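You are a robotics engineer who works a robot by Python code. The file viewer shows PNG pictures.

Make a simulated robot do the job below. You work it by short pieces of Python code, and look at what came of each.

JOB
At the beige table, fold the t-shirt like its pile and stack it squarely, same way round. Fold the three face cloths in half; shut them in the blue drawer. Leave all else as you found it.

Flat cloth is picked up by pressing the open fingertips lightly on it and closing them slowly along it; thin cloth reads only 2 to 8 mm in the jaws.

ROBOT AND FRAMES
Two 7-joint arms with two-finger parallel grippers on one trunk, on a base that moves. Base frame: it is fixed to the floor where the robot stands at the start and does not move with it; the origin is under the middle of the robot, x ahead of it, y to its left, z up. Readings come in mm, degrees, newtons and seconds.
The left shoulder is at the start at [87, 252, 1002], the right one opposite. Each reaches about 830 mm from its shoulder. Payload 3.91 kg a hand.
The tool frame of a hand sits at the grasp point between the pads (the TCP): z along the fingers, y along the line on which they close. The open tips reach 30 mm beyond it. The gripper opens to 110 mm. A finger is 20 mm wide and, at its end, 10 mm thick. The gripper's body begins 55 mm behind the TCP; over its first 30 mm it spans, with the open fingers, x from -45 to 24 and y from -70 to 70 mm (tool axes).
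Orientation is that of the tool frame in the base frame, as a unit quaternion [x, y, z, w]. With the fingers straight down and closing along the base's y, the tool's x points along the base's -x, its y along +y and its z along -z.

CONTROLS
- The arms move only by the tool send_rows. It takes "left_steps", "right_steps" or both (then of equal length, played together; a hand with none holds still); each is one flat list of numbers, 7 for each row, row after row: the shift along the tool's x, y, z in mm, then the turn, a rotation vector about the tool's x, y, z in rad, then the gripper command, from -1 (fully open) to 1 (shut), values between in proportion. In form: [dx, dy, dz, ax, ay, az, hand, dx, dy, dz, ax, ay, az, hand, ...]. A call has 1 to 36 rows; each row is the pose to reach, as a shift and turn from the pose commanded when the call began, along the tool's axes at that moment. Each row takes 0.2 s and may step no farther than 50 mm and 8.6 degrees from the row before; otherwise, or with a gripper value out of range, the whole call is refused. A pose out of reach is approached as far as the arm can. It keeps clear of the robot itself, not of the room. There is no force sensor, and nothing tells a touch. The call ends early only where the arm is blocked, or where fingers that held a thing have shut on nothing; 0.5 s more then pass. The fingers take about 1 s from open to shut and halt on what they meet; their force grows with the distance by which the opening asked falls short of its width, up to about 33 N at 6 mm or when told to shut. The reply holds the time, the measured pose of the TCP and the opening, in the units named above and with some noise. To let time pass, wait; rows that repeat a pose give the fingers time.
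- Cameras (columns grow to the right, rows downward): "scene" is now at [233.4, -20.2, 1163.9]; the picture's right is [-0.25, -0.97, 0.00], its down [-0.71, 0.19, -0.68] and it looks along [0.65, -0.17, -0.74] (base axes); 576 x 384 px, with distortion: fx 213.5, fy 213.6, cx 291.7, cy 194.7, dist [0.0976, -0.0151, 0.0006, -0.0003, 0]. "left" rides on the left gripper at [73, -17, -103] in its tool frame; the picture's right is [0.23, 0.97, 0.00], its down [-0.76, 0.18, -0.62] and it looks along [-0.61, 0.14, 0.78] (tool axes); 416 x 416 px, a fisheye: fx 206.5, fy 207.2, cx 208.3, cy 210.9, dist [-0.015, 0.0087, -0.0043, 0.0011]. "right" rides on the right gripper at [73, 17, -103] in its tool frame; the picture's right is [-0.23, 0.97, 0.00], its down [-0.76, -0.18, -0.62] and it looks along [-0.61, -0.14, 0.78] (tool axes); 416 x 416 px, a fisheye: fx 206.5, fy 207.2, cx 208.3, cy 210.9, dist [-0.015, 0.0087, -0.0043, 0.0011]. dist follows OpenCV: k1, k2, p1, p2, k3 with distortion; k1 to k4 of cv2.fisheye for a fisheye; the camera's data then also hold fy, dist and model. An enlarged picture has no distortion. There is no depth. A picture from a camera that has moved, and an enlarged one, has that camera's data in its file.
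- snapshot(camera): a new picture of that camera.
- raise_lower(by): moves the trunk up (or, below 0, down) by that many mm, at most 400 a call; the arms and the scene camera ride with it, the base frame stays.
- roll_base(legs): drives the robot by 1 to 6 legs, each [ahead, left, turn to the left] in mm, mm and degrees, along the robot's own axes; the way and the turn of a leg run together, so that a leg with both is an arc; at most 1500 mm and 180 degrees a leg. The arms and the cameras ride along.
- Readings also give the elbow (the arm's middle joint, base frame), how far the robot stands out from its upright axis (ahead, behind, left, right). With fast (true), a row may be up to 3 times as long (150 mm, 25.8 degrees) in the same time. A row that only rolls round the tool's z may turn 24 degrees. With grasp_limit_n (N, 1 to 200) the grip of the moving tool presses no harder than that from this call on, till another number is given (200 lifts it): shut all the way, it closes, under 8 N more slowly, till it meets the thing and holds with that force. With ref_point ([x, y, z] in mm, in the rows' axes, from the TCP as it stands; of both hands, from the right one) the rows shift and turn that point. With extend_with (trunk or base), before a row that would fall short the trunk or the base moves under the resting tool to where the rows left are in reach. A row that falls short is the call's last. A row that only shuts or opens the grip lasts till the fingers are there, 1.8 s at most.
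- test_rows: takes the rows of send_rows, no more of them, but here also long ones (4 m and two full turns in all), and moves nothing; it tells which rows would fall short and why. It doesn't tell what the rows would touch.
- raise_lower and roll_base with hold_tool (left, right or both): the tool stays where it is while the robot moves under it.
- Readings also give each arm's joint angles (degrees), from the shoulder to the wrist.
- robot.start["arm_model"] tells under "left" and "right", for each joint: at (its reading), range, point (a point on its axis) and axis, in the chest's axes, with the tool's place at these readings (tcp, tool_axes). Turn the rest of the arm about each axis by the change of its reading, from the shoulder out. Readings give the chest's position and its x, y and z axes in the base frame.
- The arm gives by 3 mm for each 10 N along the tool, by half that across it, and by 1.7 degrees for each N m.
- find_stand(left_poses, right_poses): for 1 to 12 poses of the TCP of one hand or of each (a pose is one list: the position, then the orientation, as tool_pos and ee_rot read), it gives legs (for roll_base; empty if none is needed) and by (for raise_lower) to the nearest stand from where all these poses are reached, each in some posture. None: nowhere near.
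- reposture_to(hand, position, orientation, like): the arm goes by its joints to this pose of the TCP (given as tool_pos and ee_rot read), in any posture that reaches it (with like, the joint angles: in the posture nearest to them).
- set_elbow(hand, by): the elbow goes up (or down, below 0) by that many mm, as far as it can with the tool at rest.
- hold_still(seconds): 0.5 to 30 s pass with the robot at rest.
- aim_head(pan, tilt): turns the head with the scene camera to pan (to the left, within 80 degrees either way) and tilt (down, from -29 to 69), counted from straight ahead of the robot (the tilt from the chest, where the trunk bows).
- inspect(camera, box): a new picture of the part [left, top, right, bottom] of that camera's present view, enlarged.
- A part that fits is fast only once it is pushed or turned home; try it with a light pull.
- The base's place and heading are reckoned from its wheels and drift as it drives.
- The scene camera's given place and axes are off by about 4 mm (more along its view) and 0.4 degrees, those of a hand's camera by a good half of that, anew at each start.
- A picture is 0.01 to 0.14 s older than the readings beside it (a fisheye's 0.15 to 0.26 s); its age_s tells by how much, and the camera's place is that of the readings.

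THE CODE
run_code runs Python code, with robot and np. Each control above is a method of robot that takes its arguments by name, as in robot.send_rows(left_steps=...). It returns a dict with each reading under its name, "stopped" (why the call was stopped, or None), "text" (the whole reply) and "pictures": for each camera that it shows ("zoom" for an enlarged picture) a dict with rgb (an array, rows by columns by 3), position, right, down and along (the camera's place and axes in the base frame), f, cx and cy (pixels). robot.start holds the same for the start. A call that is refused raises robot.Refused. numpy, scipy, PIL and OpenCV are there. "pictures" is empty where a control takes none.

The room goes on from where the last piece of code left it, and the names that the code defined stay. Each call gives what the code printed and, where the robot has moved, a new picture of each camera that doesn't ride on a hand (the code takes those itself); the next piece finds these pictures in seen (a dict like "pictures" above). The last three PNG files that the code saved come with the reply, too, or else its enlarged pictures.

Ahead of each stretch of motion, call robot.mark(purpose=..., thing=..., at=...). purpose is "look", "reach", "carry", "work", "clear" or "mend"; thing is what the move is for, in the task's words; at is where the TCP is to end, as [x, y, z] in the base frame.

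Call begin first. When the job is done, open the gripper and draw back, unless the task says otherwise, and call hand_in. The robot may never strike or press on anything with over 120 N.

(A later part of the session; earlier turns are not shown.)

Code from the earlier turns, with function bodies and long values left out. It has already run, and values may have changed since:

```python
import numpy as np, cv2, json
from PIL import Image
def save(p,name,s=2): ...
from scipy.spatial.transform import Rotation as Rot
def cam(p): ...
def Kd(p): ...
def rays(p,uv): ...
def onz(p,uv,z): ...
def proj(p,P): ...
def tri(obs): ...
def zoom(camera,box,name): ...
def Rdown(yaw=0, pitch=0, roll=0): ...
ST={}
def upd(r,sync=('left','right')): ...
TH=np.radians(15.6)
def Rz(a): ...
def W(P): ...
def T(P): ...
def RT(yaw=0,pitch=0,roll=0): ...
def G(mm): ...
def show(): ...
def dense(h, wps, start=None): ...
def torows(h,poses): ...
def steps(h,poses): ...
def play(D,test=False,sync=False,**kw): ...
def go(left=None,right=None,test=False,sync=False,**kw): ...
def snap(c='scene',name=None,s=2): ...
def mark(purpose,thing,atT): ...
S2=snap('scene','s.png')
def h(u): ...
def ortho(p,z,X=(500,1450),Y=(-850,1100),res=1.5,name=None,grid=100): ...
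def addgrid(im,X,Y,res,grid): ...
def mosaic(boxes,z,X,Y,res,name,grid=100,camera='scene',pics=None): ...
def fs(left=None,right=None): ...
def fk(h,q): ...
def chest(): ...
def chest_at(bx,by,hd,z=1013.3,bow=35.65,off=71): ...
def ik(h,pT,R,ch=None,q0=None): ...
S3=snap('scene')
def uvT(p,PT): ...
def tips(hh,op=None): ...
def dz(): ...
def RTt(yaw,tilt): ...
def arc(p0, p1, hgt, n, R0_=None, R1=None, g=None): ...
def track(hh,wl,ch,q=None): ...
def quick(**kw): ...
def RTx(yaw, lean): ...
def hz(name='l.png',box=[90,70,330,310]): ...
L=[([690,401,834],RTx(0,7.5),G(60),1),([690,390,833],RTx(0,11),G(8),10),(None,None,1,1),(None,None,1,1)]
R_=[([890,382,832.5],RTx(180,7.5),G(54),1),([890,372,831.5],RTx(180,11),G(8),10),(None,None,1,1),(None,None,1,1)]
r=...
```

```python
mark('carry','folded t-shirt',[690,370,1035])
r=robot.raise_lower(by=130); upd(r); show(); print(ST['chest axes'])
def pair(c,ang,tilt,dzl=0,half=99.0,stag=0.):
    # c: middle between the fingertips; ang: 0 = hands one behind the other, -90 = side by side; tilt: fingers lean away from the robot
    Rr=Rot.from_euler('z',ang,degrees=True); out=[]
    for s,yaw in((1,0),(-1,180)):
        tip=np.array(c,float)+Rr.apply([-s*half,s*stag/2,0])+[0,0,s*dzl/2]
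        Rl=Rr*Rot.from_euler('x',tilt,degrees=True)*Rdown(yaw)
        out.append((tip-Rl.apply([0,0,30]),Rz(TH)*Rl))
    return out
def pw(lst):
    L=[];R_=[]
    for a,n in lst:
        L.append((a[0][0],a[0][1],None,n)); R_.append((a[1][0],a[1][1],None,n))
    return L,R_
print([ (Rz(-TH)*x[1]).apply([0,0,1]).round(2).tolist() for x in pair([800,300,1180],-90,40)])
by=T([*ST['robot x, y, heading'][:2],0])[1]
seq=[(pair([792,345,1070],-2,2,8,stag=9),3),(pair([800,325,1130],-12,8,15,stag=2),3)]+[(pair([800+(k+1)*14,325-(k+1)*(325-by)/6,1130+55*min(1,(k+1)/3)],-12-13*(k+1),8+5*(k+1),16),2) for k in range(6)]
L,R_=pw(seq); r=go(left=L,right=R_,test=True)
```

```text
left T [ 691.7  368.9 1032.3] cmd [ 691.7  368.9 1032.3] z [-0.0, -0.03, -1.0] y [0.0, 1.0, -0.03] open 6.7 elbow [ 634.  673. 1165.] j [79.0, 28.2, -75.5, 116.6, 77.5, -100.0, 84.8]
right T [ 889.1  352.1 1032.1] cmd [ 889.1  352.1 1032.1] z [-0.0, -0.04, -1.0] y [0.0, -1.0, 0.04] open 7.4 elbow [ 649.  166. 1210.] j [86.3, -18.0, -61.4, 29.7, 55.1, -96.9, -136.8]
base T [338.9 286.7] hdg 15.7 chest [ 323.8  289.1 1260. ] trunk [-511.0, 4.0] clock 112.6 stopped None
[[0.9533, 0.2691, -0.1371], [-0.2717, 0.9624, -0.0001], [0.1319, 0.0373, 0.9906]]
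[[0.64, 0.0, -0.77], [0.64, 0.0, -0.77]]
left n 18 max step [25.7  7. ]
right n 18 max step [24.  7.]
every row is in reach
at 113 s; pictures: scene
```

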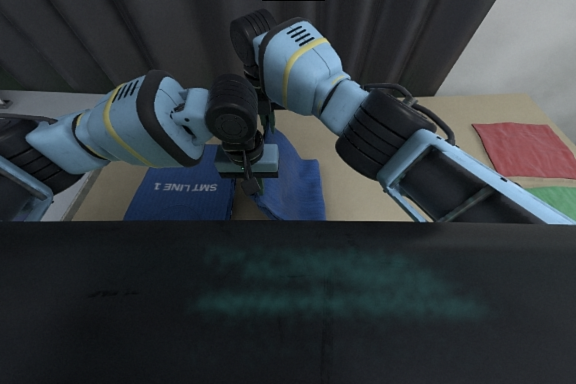

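```python
mark('carry','folded t-shirt',L[-1][0])
r=go(left=L,right=R_); print(dz(),r['stopped']); show()
L5=snap('left');R5=snap('right')
Image.fromarray(np.hstack([L5['rgb'],R5['rgb']])).resize((1664,832),Image.LANCZOS).save('l.png')
```

```text
{'left': ([864.7, 386.4, 1218.6], [-0.9, 0.7, 2.0], 6.7), 'right': ([865.0, 187.0, 1203.1], [-0.5, -0.8, 2.5], 7.2)} None
left T [ 864.7  386.4 1218.6] cmd [ 865.5  385.7 1216.6] z [0.62, 0.0, -0.79] y [0.79, -0.0, 0.62] open 6.7 elbow [ 631.  671. 1363.] j [118.6, 27.9, -96.8, 102.4, 71.5, -79.1, -12.9]
right T [ 865.   187.  1203.1] cmd [ 865.5  187.7 1200.6] z [0.61, -0.0, -0.79] y [-0.79, 0.01, -0.61] open 7.2 elbow [ 656.  -70. 1210.] j [86.3, 23.2, -58.6, 103.8, 47.1, -104.6, -27.4]
base T [338.9 286.7] hdg 15.7 chest [ 322.7  289.2 1259.9] trunk [-511.0, 4.0] clock 116.9 stopped None
at 117 s; pictures: scene, l.png
```

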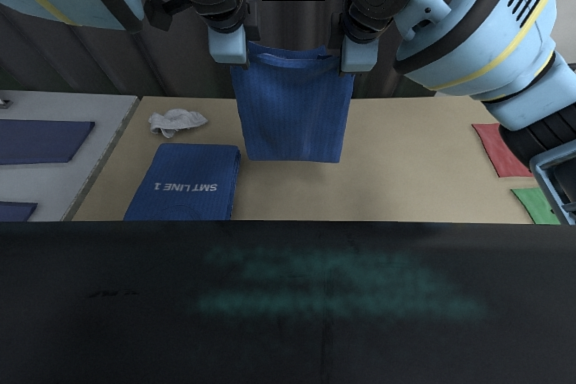

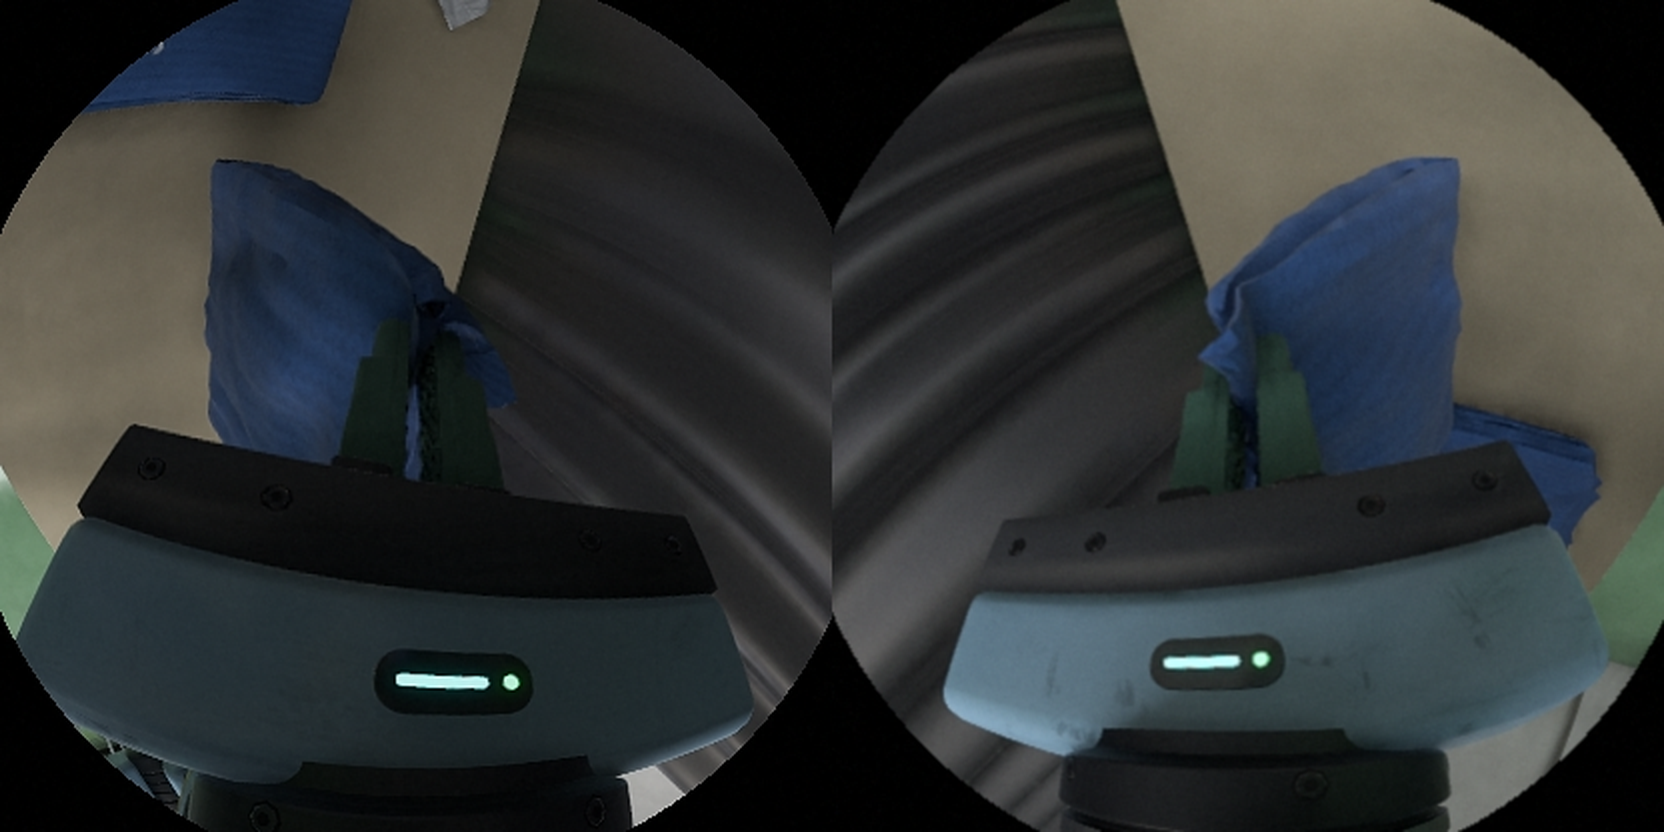

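```python
S5=snap('scene')
for nm,a,b,c in(('bottom left',(248.5,160),L5,(215,160)),('bottom right',(339,163),R5,(626,159)),('pile far right',(237,146),L5,(320,100))):
    X,e=tri([(S5,a),(b,h(c))]); print(nm,T(X),e)
M=mosaic([[100,110,280,230]],857,(560,1160),(350,950),0.8,'o.png',grid=50)
print(T(S5['position']))
```

```text
bottom left [871.1 426.3 909.2] [0.8, 0.8]
bottom right [860.5 144.7 909. ] [1.5, 1.5]
pile far right [991.1 492.9 846.9] [0.6, 0.6]
[ 420.5  289.4 1424.9]
at 118 s; pictures: o.png
```

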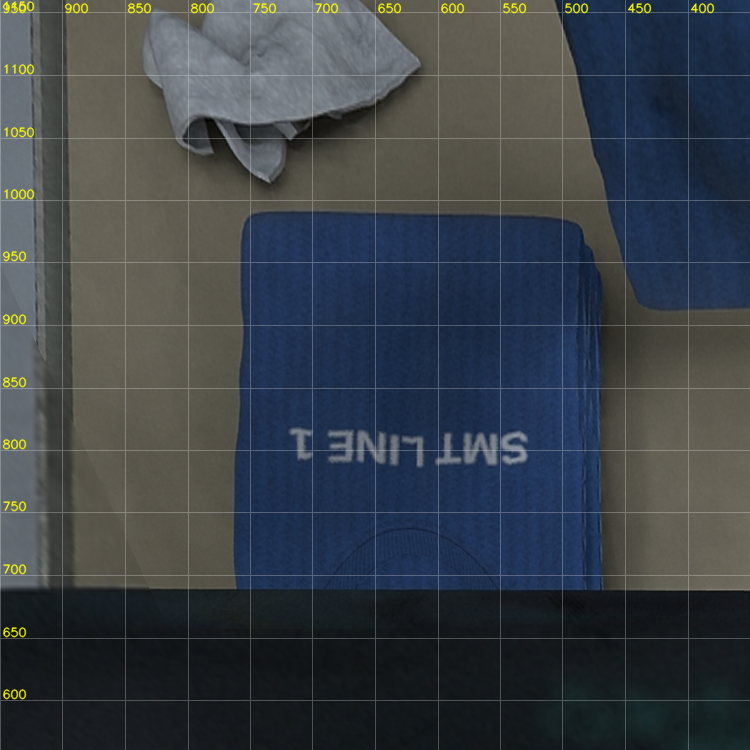

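```python
mark('carry','folded t-shirt',[865,722,1218])
r=robot.roll_base(legs=[[0,338,0]]); upd(r); show()
S5=snap('scene');L5=snap('left');R5=snap('right')
Image.fromarray(np.hstack([L5['rgb'],R5['rgb']])).resize((1664,832),Image.LANCZOS).save('l.png')
a=ortho(L5,855,(560,1100),(400,850),0.8,grid=50); b=ortho(R5,855,(560,1100),(400,850),0.8,grid=50); c_=ortho(S5,855,(560,1100),(400,850),0.8,grid=50)
Image.fromarray(np.hstack([a,c_,b])).save('o.png')
```

```text
left T [ 863.8  726.3 1218.7] cmd [ 863.8  726.3 1218.7] z [0.62, 0.0, -0.79] y [0.79, 0.0, 0.62] open 6.7 elbow [ 630. 1011. 1363.] j [118.7, 27.9, -96.8, 102.5, 71.5, -79.1, -12.7]
right T [ 864.2  527.6 1203.2] cmd [ 864.2  527.6 1203.2] z [0.62, -0.0, -0.79] y [-0.79, 0.0, -0.62] open 7.2 elbow [ 656.  269. 1209.] j [86.2, 23.3, -58.7, 104.1, 46.9, -104.3, -27.5]
base T [334.4 628.6] hdg 16.2 chest [ 321.8  629.4 1260. ] trunk [-511.0, 4.0] clock 121.3 stopped None
at 122 s; pictures: scene, l.png, o.png
```

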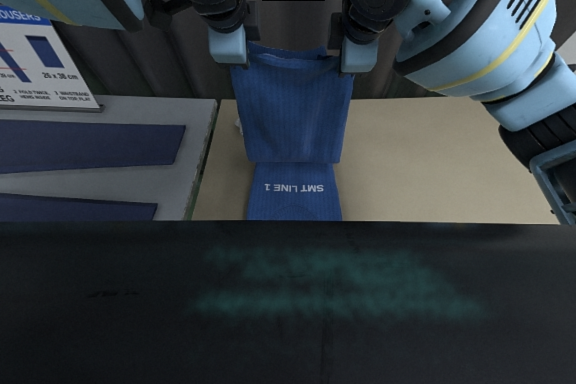

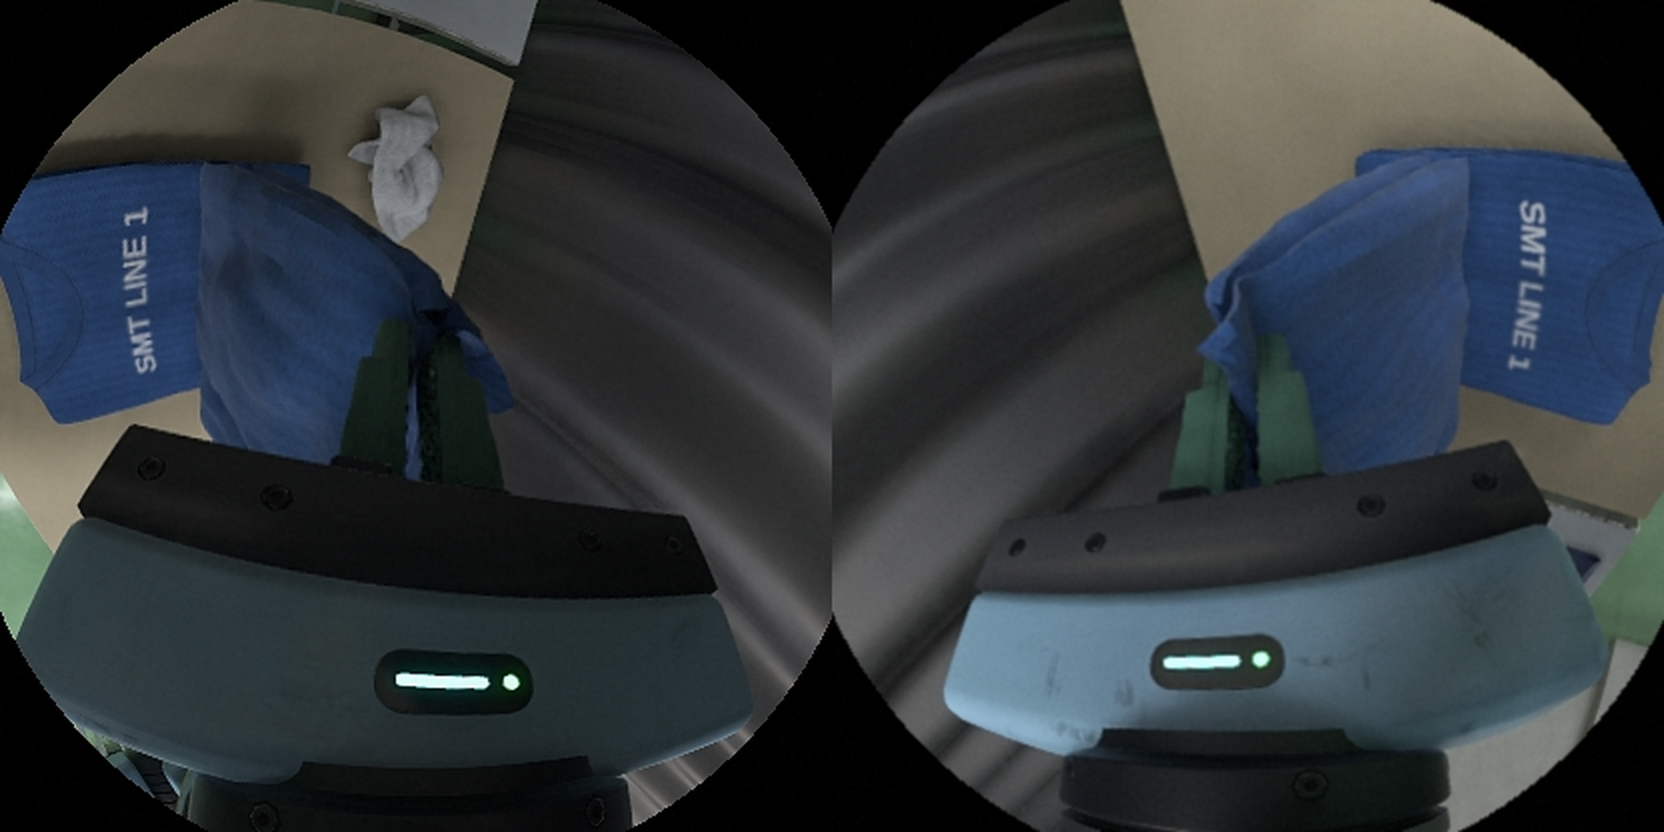

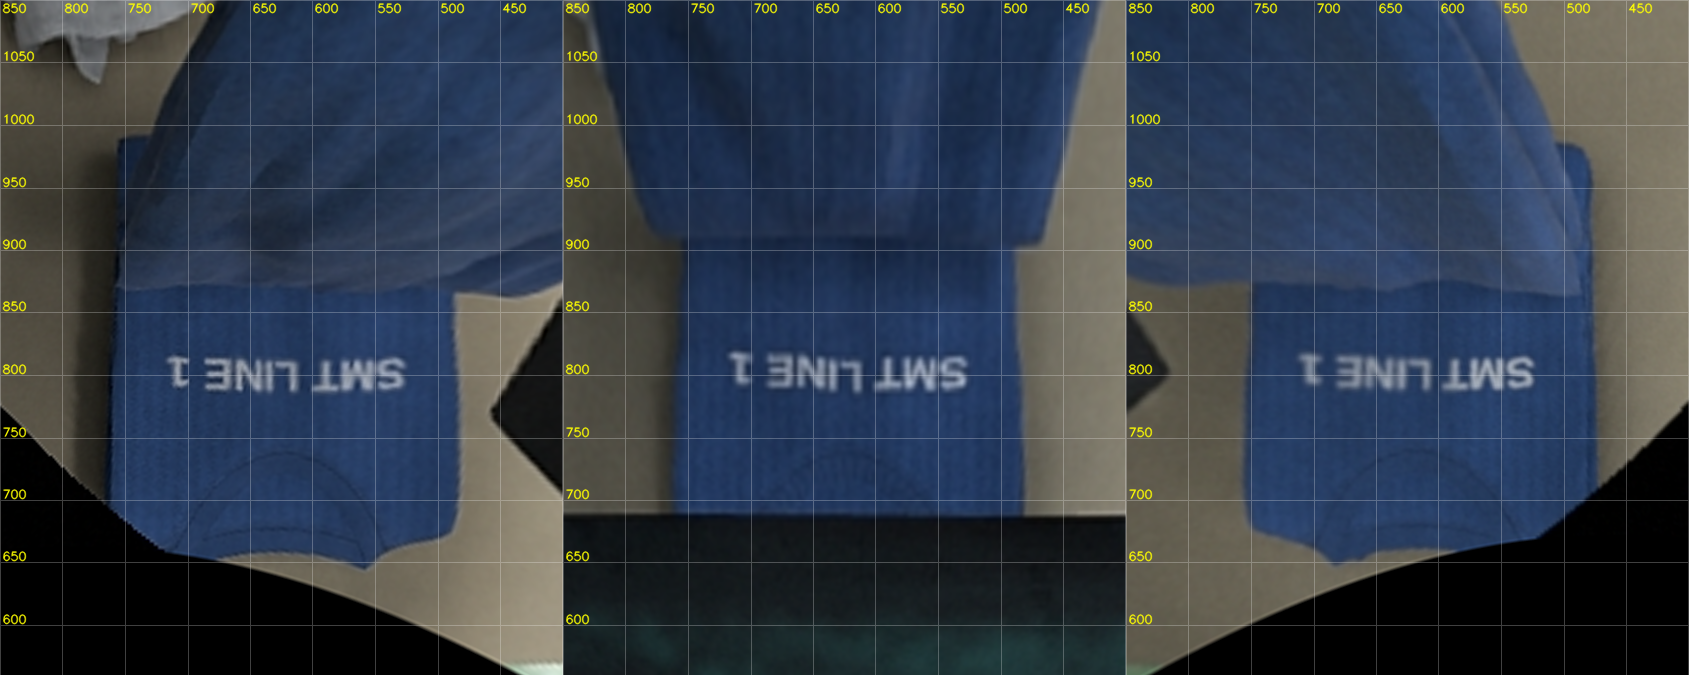

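```python
YC=622
def lay(th,tilt,Lc=276,x0=988,z0=860,p=1.6):
    s,c=np.sin(np.radians(th)),np.cos(np.radians(th)); k=Lc/(s**p+c**p)**(1/p)
    return pair([x0+16*c-k*s,YC,z0+k*c+0],-90,tilt,16*c,stag=-16*s)
pre=[(pair([940,YC+2,1180],-90,38,16),3),(pair([1004,YC,1165],-90,38,16),4),(pair([1008,YC,1148],-90,38,16),2)]
seq=[(lay(th,38+10*th/85),2) for th in (4,14,25,37,50,62,73,82)]
L,R_=pw(pre+seq+[(pair([706,YC,874],-90,48,0,stag=-16),2),(pair([650,YC,880],-90,44,0,stag=-16),3)]); r=go(left=L,right=R_,test=True)
print(np.array([l[0] for l in L]).round())
```

```text
left n 30 max step [31.   1.3]
right n 30 max step [29.2  1.3]
every row is in reach
[[ 922.  723. 1212.]
 [ 986.  721. 1197.]
 [ 990.  721. 1180.]
 [ 966.  721. 1165.]
 [ 918.  721. 1150.]
 [ 870.  721. 1125.]
 [ 823.  721. 1091.]
 [ 777.  721. 1050.]
 [ 740.  721. 1006.]
 [ 710.  721.  960.]
 [ 691.  721.  919.]
 [ 676.  721.  894.]
 [ 621.  721.  902.]]
at 122 s; pictures: scene
```

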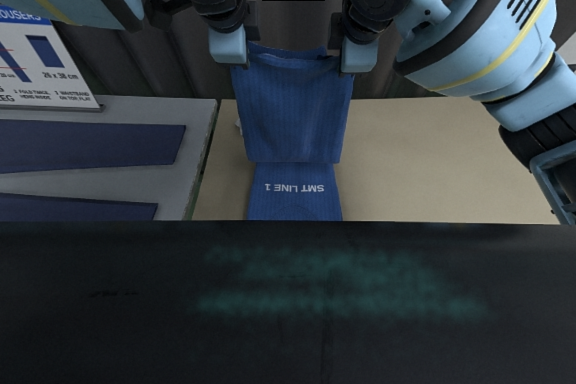

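```python
L,R_=pw(pre+seq[:5])
mark('carry','folded t-shirt onto its pile',[676,721,894])
r=go(left=L,right=R_); print(dz(),r['stopped'])
def views3(z,X=(560,1100),Y=(400,850),res=0.8,box=[200,110,380,230]):
    global S5,L5,R5
    S5=snap('scene');L5=snap('left');R5=snap('right'); Zs=robot.inspect(camera='scene',box=box)['pictures']['zoom']
    Image.fromarray(np.hstack([L5['rgb'],R5['rgb']])).resize((1498,749),Image.LANCZOS).point(lambda v:min(255,int(255*(v/255)**0.8))).save('l.png')
    a=ortho(L5,z,X,Y,res,grid=50); b=ortho(R5,z,X,Y,res,grid=50); mosaic([],z,X,Y,res,'t.png',grid=50,pics=[S5,Zs]); c_=np.array(Image.open('t.png')); import os; os.remove('t.png')
    Image.fromarray(np.hstack([a,c_,b])).save('o.png')
views3(862)
```

```text
{'left': ([776.8, 719.6, 1050.2], [-0.4, -1.4, 0.5], 6.7), 'right': ([789.0, 521.7, 1039.1], [-0.5, -1.3, -0.3], 7.2)} None
at 126 s; pictures: scene, l.png, o.png
```

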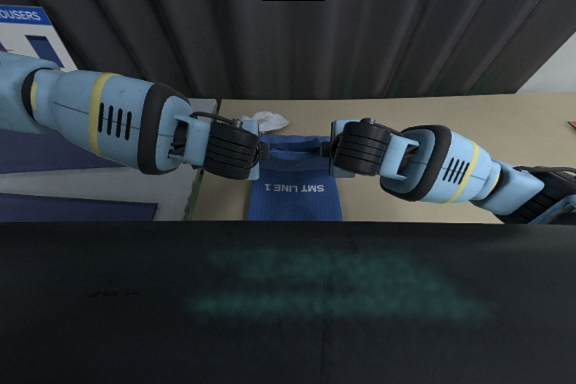

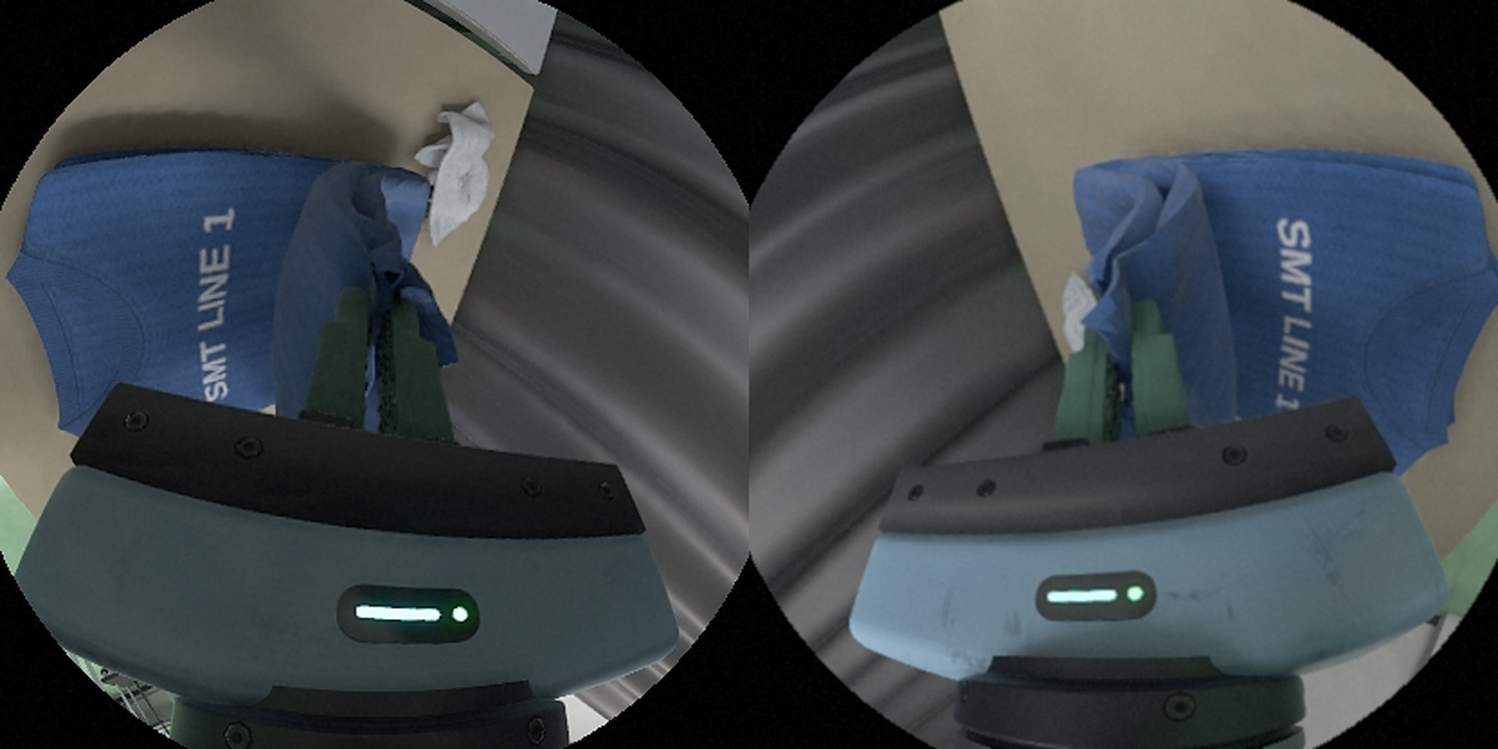

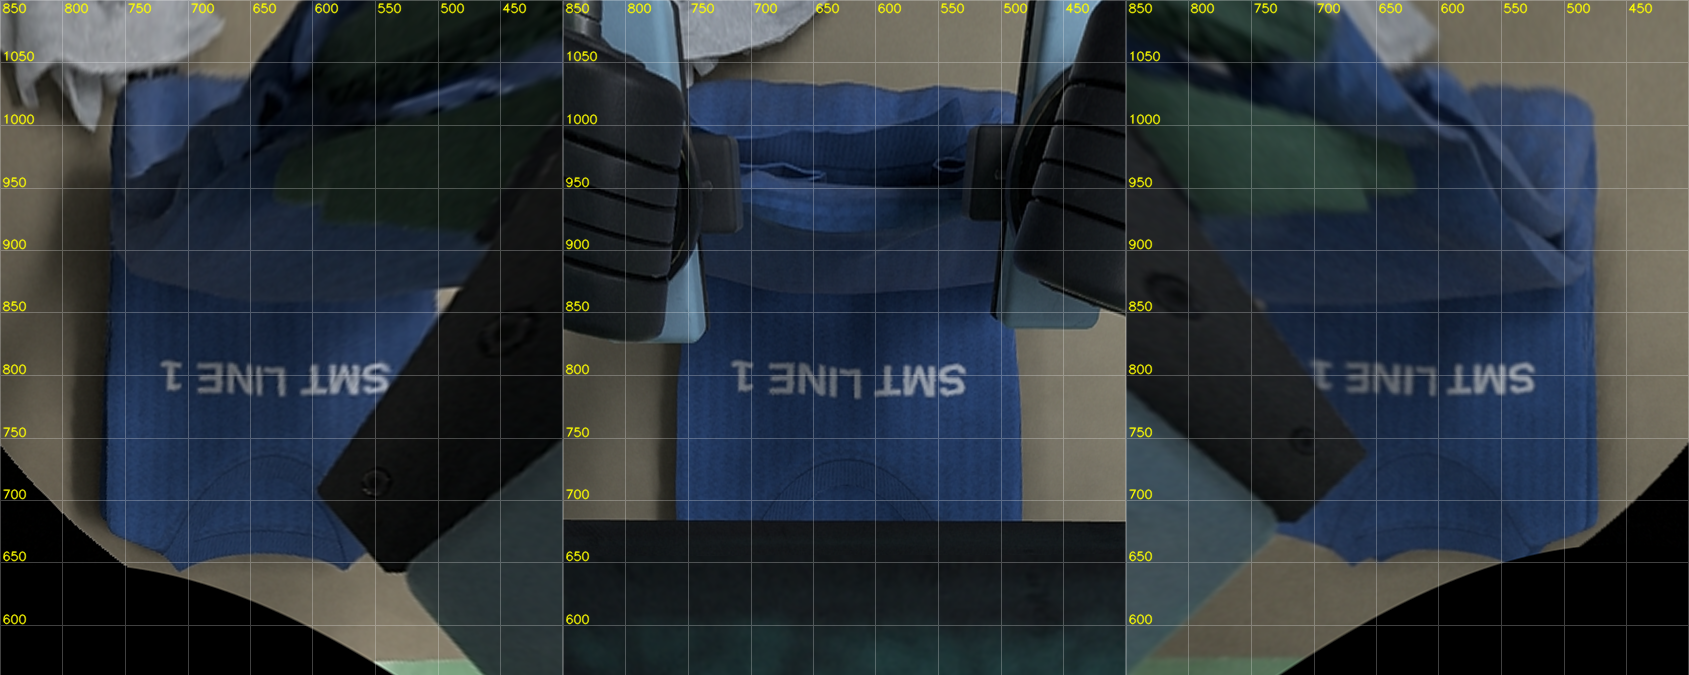

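```python
L,R_=pw([(lay(62,45.3,Lc=282),2),(lay(73,46.6,Lc=286),2),(pair([712,YC,905],-90,47.6,2,stag=-16),3)])
r=go(left=L,right=R_); print(dz(),r['stopped'])
views3(875)
```

```text
{'left': ([682.1, 719.5, 925.8], [0.3, -1.5, -0.4], 6.7), 'right': ([698.6, 522.3, 923.2], [0.7, -0.7, -1.0], 7.2)} None
at 129 s; pictures: scene, l.png, o.png
```

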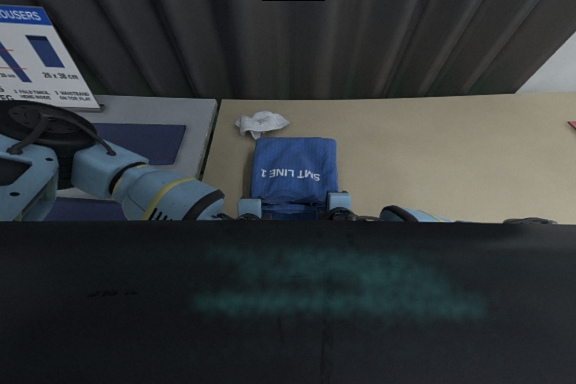

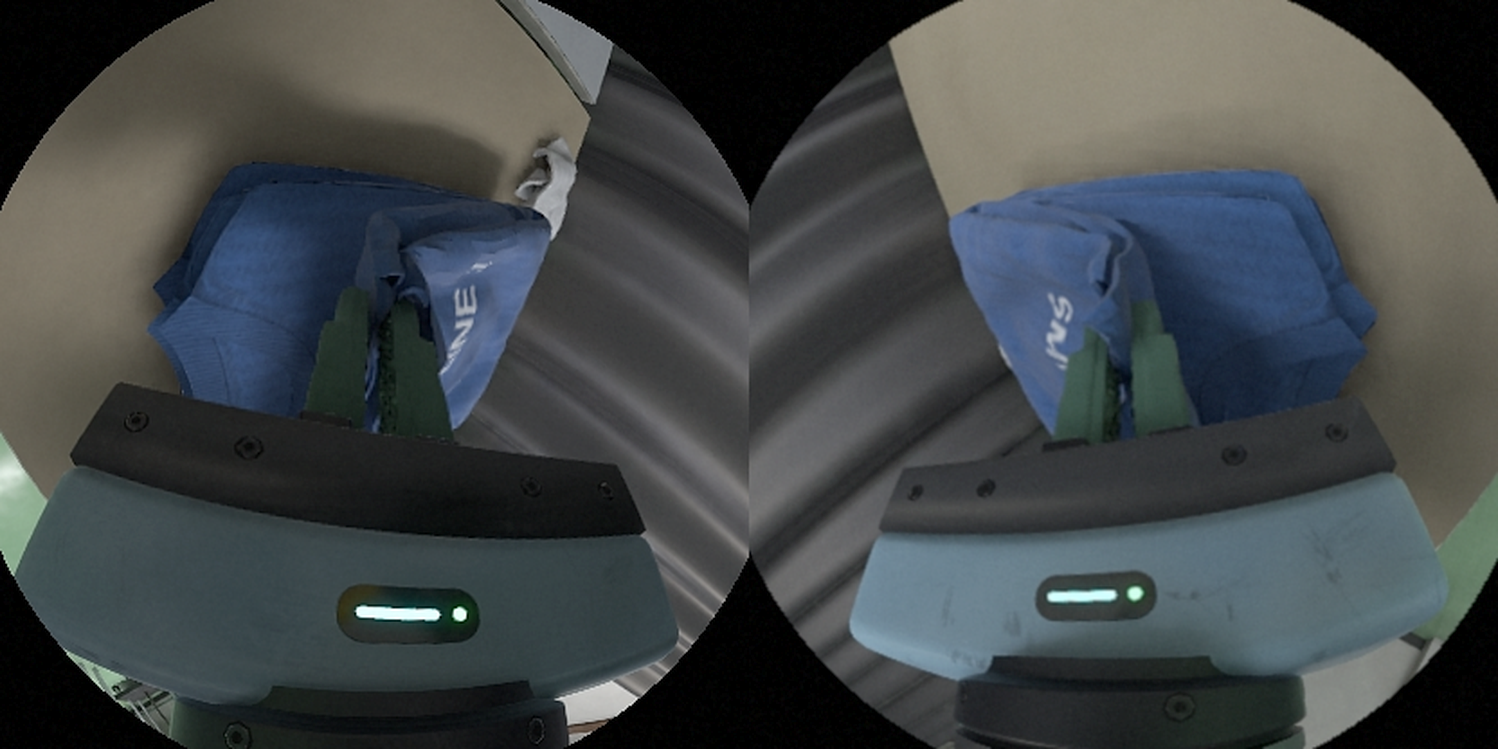

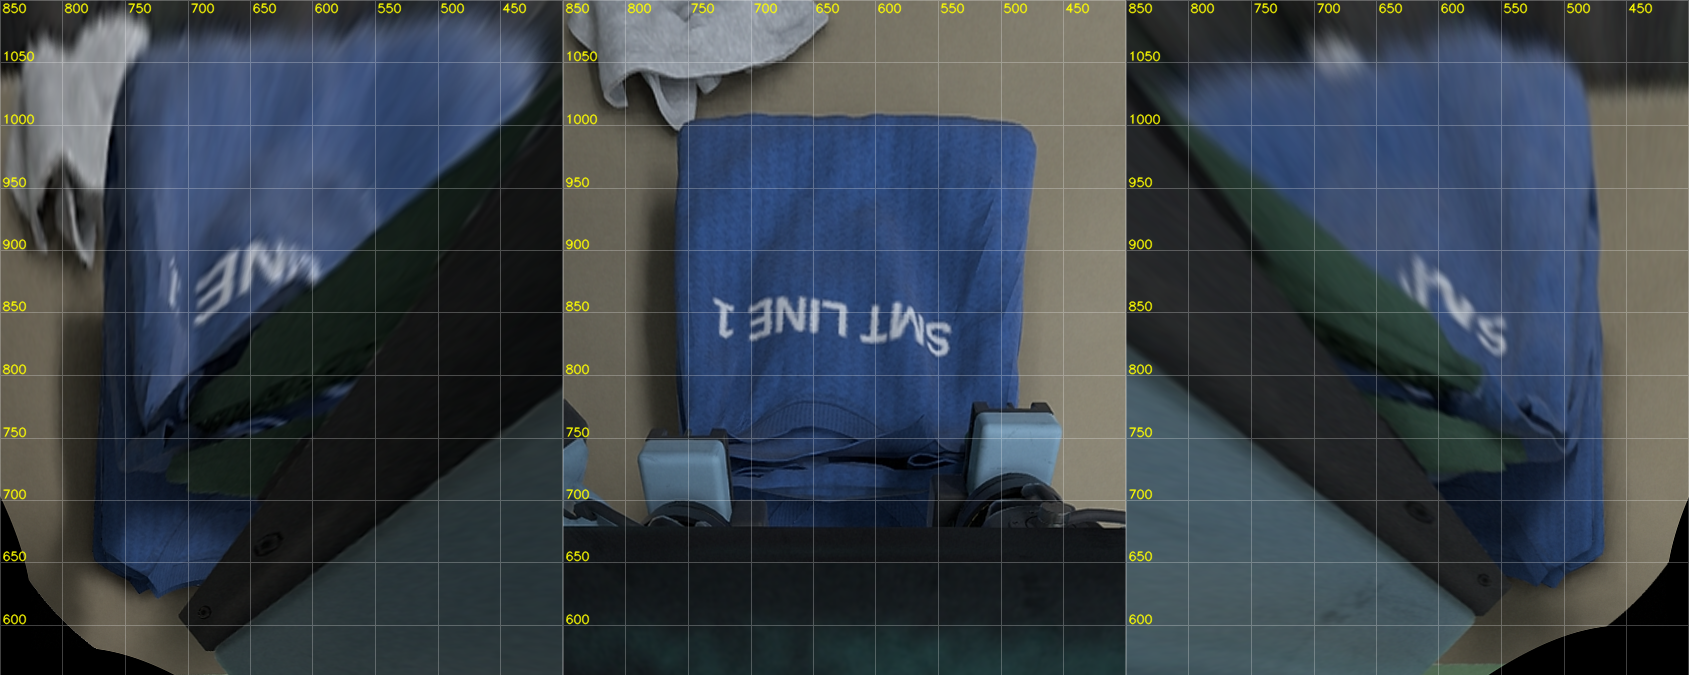

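```python
L,R_=pw([(pair([698,YC,892],-90,50,0,stag=-16),2),(pair([688,YC,876],-90,52,0,stag=-14),2)])
def addg(L,gs): return [(p,R,g,n) for (p,R,_,n),g in zip(L,gs)]
rel=[(pair([696,YC,887],-90,52,0,stag=-14),3),(pair([660,YC,893],-90,46,0,stag=-12),3),(pair([650,YC,935],-90,22,0,stag=-6),4)]
L2,R2_=pw(rel); gs=[G(36),G(36),G(30)]
r=go(left=L+addg(L2,gs),right=R_+addg(R2_,gs),test=True)
if 'every row' in r['text']:
    r=go(left=L,right=R_); print(dz(),r['stopped'])
    mark('clear','folded t-shirt',L2[-1][0])
    r=go(left=addg(L2,gs),right=addg(R2_,gs)); print(dz(),r['stopped'])
    views3(878)
```

```text
left n 14 max step [16.9  6. ]
right n 14 max step [16.8  6. ]
every row is in reach
{'left': ([657.9, 719.8, 894.5], [0.5, -1.2, 0.0], 6.8), 'right': ([671.3, 521.8, 894.0], [-0.0, -1.2, -0.5], 7.2)} None
{'left': ([635.5, 719.3, 962.9], [-0.2, -1.7, 0.1], 30.2), 'right': ([641.4, 521.8, 962.4], [-0.4, -1.2, -0.4], 30.1)} None
at 136 s; pictures: scene, l.png, o.png
```

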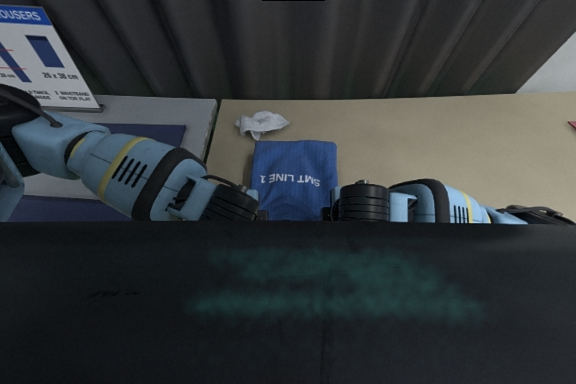

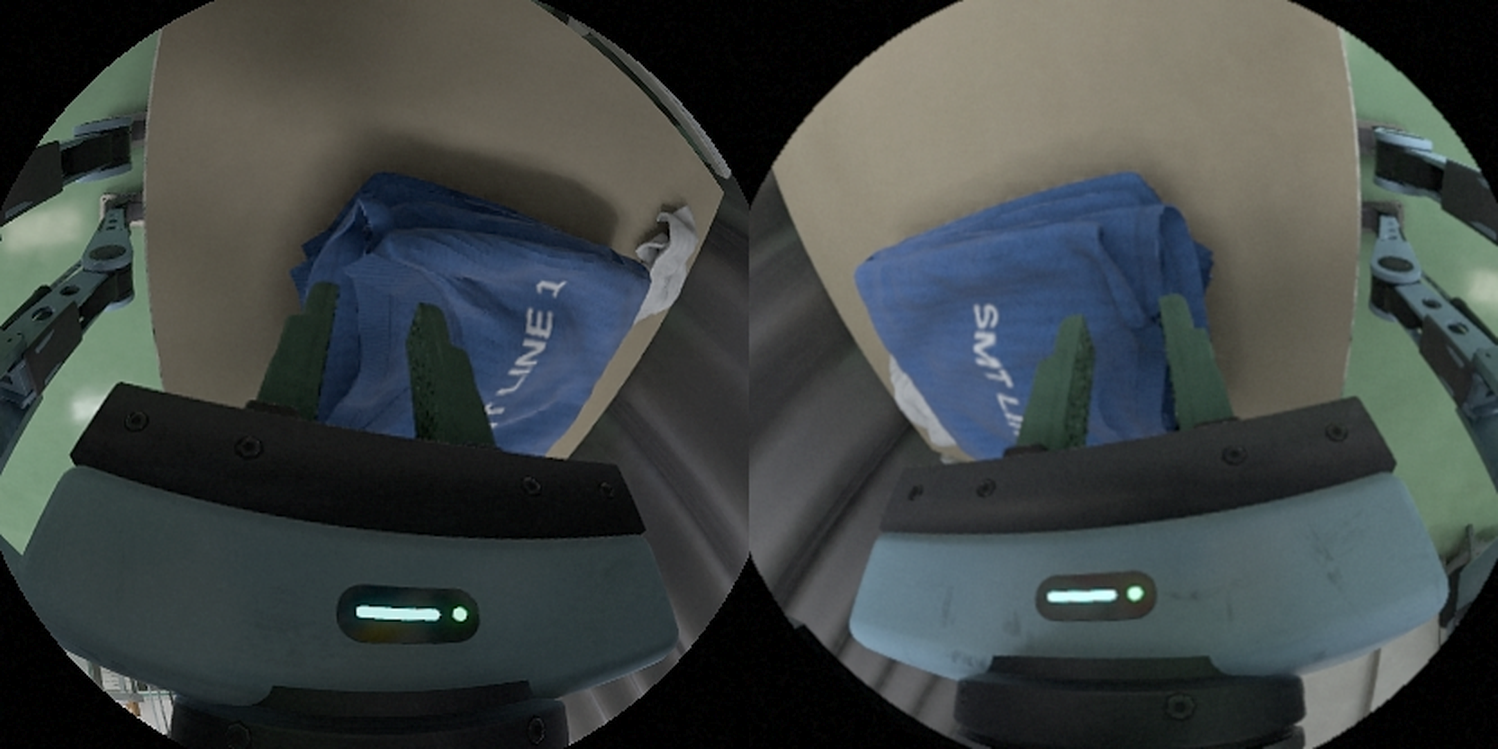

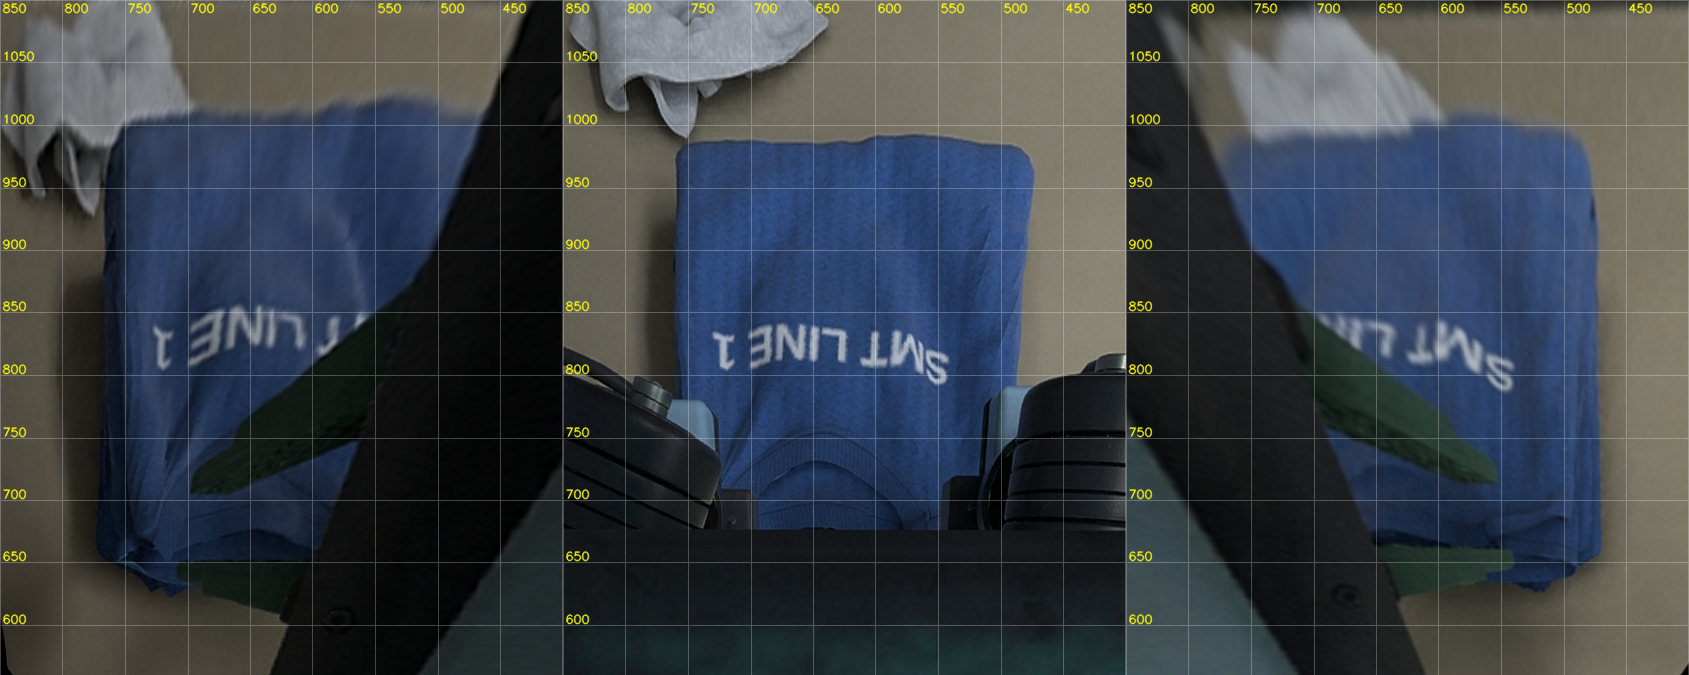

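```python
a=zoom('scene',[222,95,306,151],'z1.png'); hz(box=[130,70,370,310])
b=zoom('left',[330,95,416,181],'z2.png')
```

```text
at 136 s; pictures: z1.png, l.png, z2.png
```

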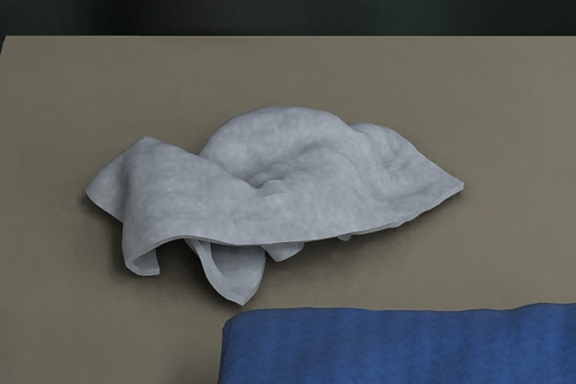

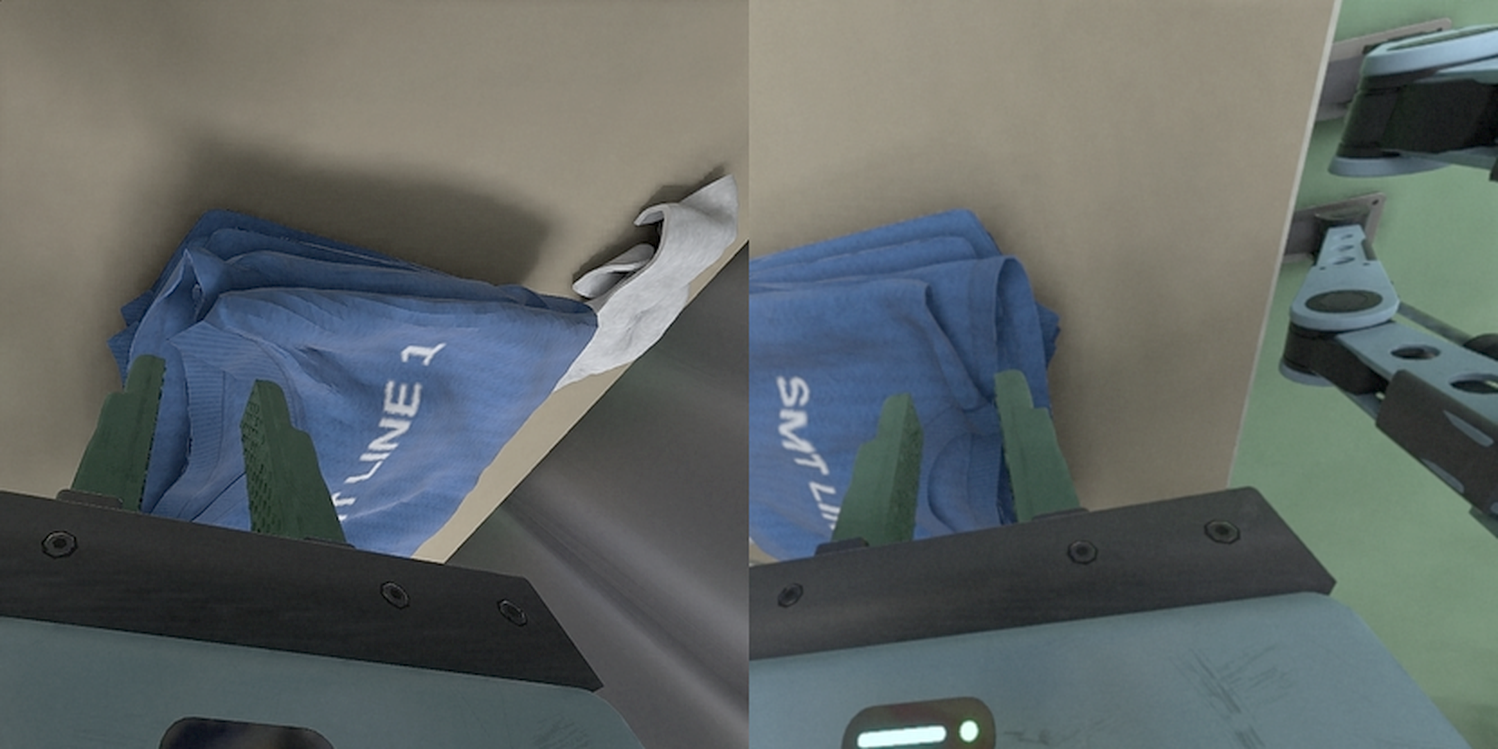

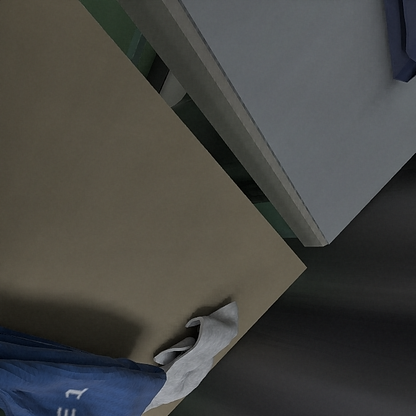

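```python
print('left leg foot',T(tri([(S2,h((178,690))),(L2,h((587,264)))])[0]), T(onz(L2,[h((587,264))],0)[0]))
Zw=a
def both(z1,uv1,z2,uv2):
    X,e=tri([(z1,uv1),(z2,uv2)]); return T(X).round(1),e
Zl=robot.inspect(camera='left',box=[330,95,416,181])['pictures']['zoom']
for z in(805,820,850): print(z,T(onz(Zw,[(462,187),(158,273),(128,262),(175,238),(242,304),(86,192),(143,138)],z)).round().tolist())
print('lower tip',both(Zw,(242,304),Zl,(153,360)),'B',both(Zw,(158,273),Zl,(186,326)),'far left',both(Zw,(86,192),Zl,(233,298)))
for bx,by,hd in((425,700,0),(425,700,10),(410,690,15)):
    ch=chest_at(bx,by,hd,1125.6,28.5,50)
    for pit in(10,25): print(bx,by,hd,pit,ik('right',[1160,665,835],RT(180,pit),ch,[105,10,-75,50,75,-80,-130])[:2],ik('left',[1080,830,838],RT(180,45),ch,[105,30,-65,90,65,-70,-130])[:2])
```

```text
Traceback (most recent call last):
  File "code58", line 2, in <module>
    print('left leg foot',T(tri([(S2,h((178,690))),(L2,h((587,264)))])[0]), T(onz(L2,[h((587,264))],0)[0]))
                            ~~~^^^^^^^^^^^^^^^^^^^^^^^^^^^^^^^^^^^^^^^
  File "code2", line 35, in tri
    d=rays(p,[uv])[0]; o=np.array(p['position'],float); M=np.eye(3)-np.outer(d,d); A+=M; b+=M@o; L.append((M,o))
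      ~~~~^^^^^^^^
  File "code2", line 9, in rays
    uv=np.array(uv,float).reshape(-1,1,2); K,d=Kd(p)
                                               ~~^^^
  File "code2", line 6, in Kd
    K=np.array([[p['f'],0,p['cx']],[0,p.get('fy',p['f']),p['cy']],[0,0,1.]])
                 ~^^^^^
TypeError: list indices must be integers or slices, not str
at 136 s; pictures: none, as the robot has not moved
```

```python
print('left leg foot',T(onz(S2,[h((178,690))],0)[0]),T(onz(S3,[(108,346)],0)[0]))
Zw=robot.inspect(camera='scene',box=[222,95,306,151])['pictures']['zoom']
def both(z1,uv1,z2,uv2):
    X,e=tri([(z1,uv1),(z2,uv2)]); return T(X).round(1),e
Zl=robot.inspect(camera='left',box=[330,95,416,181])['pictures']['zoom']
for z in(805,820,850): print(z,T(onz(Zw,[(462,187),(158,273),(128,262),(175,238),(242,304),(86,192),(143,138)],z)).round().tolist())
print('lower tip',both(Zw,(242,304),Zl,(153,360)),'B',both(Zw,(158,273),Zl,(186,326)),'far left',both(Zw,(86,192),Zl,(233,298)))
for bx,by,hd in((425,700,0),(425,700,10),(410,690,15)):
    ch=chest_at(bx,by,hd,1125.6,28.5,50)
    for pit in(10,25): print(bx,by,hd,pit,ik('right',[1160,665,835],RT(180,pit),ch,[105,10,-75,50,75,-80,-130])[:2],ik('left',[1080,830,838],RT(180,45),ch,[105,30,-65,90,65,-70,-130])[:2])
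```

```text
left leg foot [571.6 912.9   0. ] [561.7 915.2   0. ]
805 [[1169.0, 640.0, 805.0], [1092.0, 820.0, 805.0], [1101.0, 839.0, 805.0], [1122.0, 814.0, 805.0], [1066.0, 768.0, 805.0], [1164.0, 873.0, 805.0], [1215.0, 844.0, 805.0]]
820 [[1151.0, 640.0, 820.0], [1076.0, 816.0, 820.0], [1085.0, 834.0, 820.0], [1105.0, 809.0, 820.0], [1051.0, 765.0, 820.0], [1146.0, 868.0, 820.0], [1196.0, 839.0, 820.0]]
850 [[1115.0, 639.0, 850.0], [1043.0, 806.0, 850.0], [1052.0, 824.0, 850.0], [1071.0, 800.0, 850.0], [1019.0, 758.0, 850.0], [1110.0, 856.0, 850.0], [1157.0, 829.0, 850.0]]
lower tip (array([1053.2,  765.4,  817.9]), [0.3, 0.3]) B (array([1089.4,  821.6,  809. ]), [2.5, 2.5]) far left (array([1159.7,  875.1,  809.6]), [3.2, 3.2])
425 700 0 10 (array([ 110.6,  -11.9,  -90.1,   10.7,   89.6,  -78.3, -157.2]), 70.2) (array([ 109.8,   -4.1,  -98.7,   10.7,  107.2, -108.4, -163. ]), 78.8)
425 700 0 25 (array([ 110.3,  -10.8,  -84.6,   10.7,   88.9,  -86.1, -157.7]), 104.5) (array([ 109.8,   -4.1,  -98.7,   10.7,  107.2, -108.4, -163. ]), 78.8)
425 700 10 10 (array([ 109.7,   -1.9,  -80. ,   10.7,   81.3,  -85.2, -157.6]), 37.4) (array([ 110.2,  -14. ,  -94.9,   10.7,  101.7, -103.3, -162.9]), 112.1)
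425 700 10 25 (array([ 110.1,   -0.7,  -84.4,   10.7,   90.7,  -91.9, -158. ]), 71.9) (array([ 110.2,  -14. ,  -94.9,   10.7,  101.7, -103.3, -162.9]), 112.1)
410 690 15 10 (array([ 109.7,    3. ,  -80.1,   10.7,   82.3,  -85.8, -157.5]), 33.7) (array([ 110.6,  -17.9,  -93.3,   10.7,   98.3,  -99.1, -164.2]), 138.1)
410 690 15 25 (array([ 110. ,    4.2,  -83.4,   10.7,   90.5,  -92.6, -158. ]), 68.2) (array([ 110.6,  -17.9,  -93.3,   10.7,   98.3,  -99.1, -164.2]), 138.1)
at 136 s; pictures: 347_zoom.png, 348_zoom.png
```

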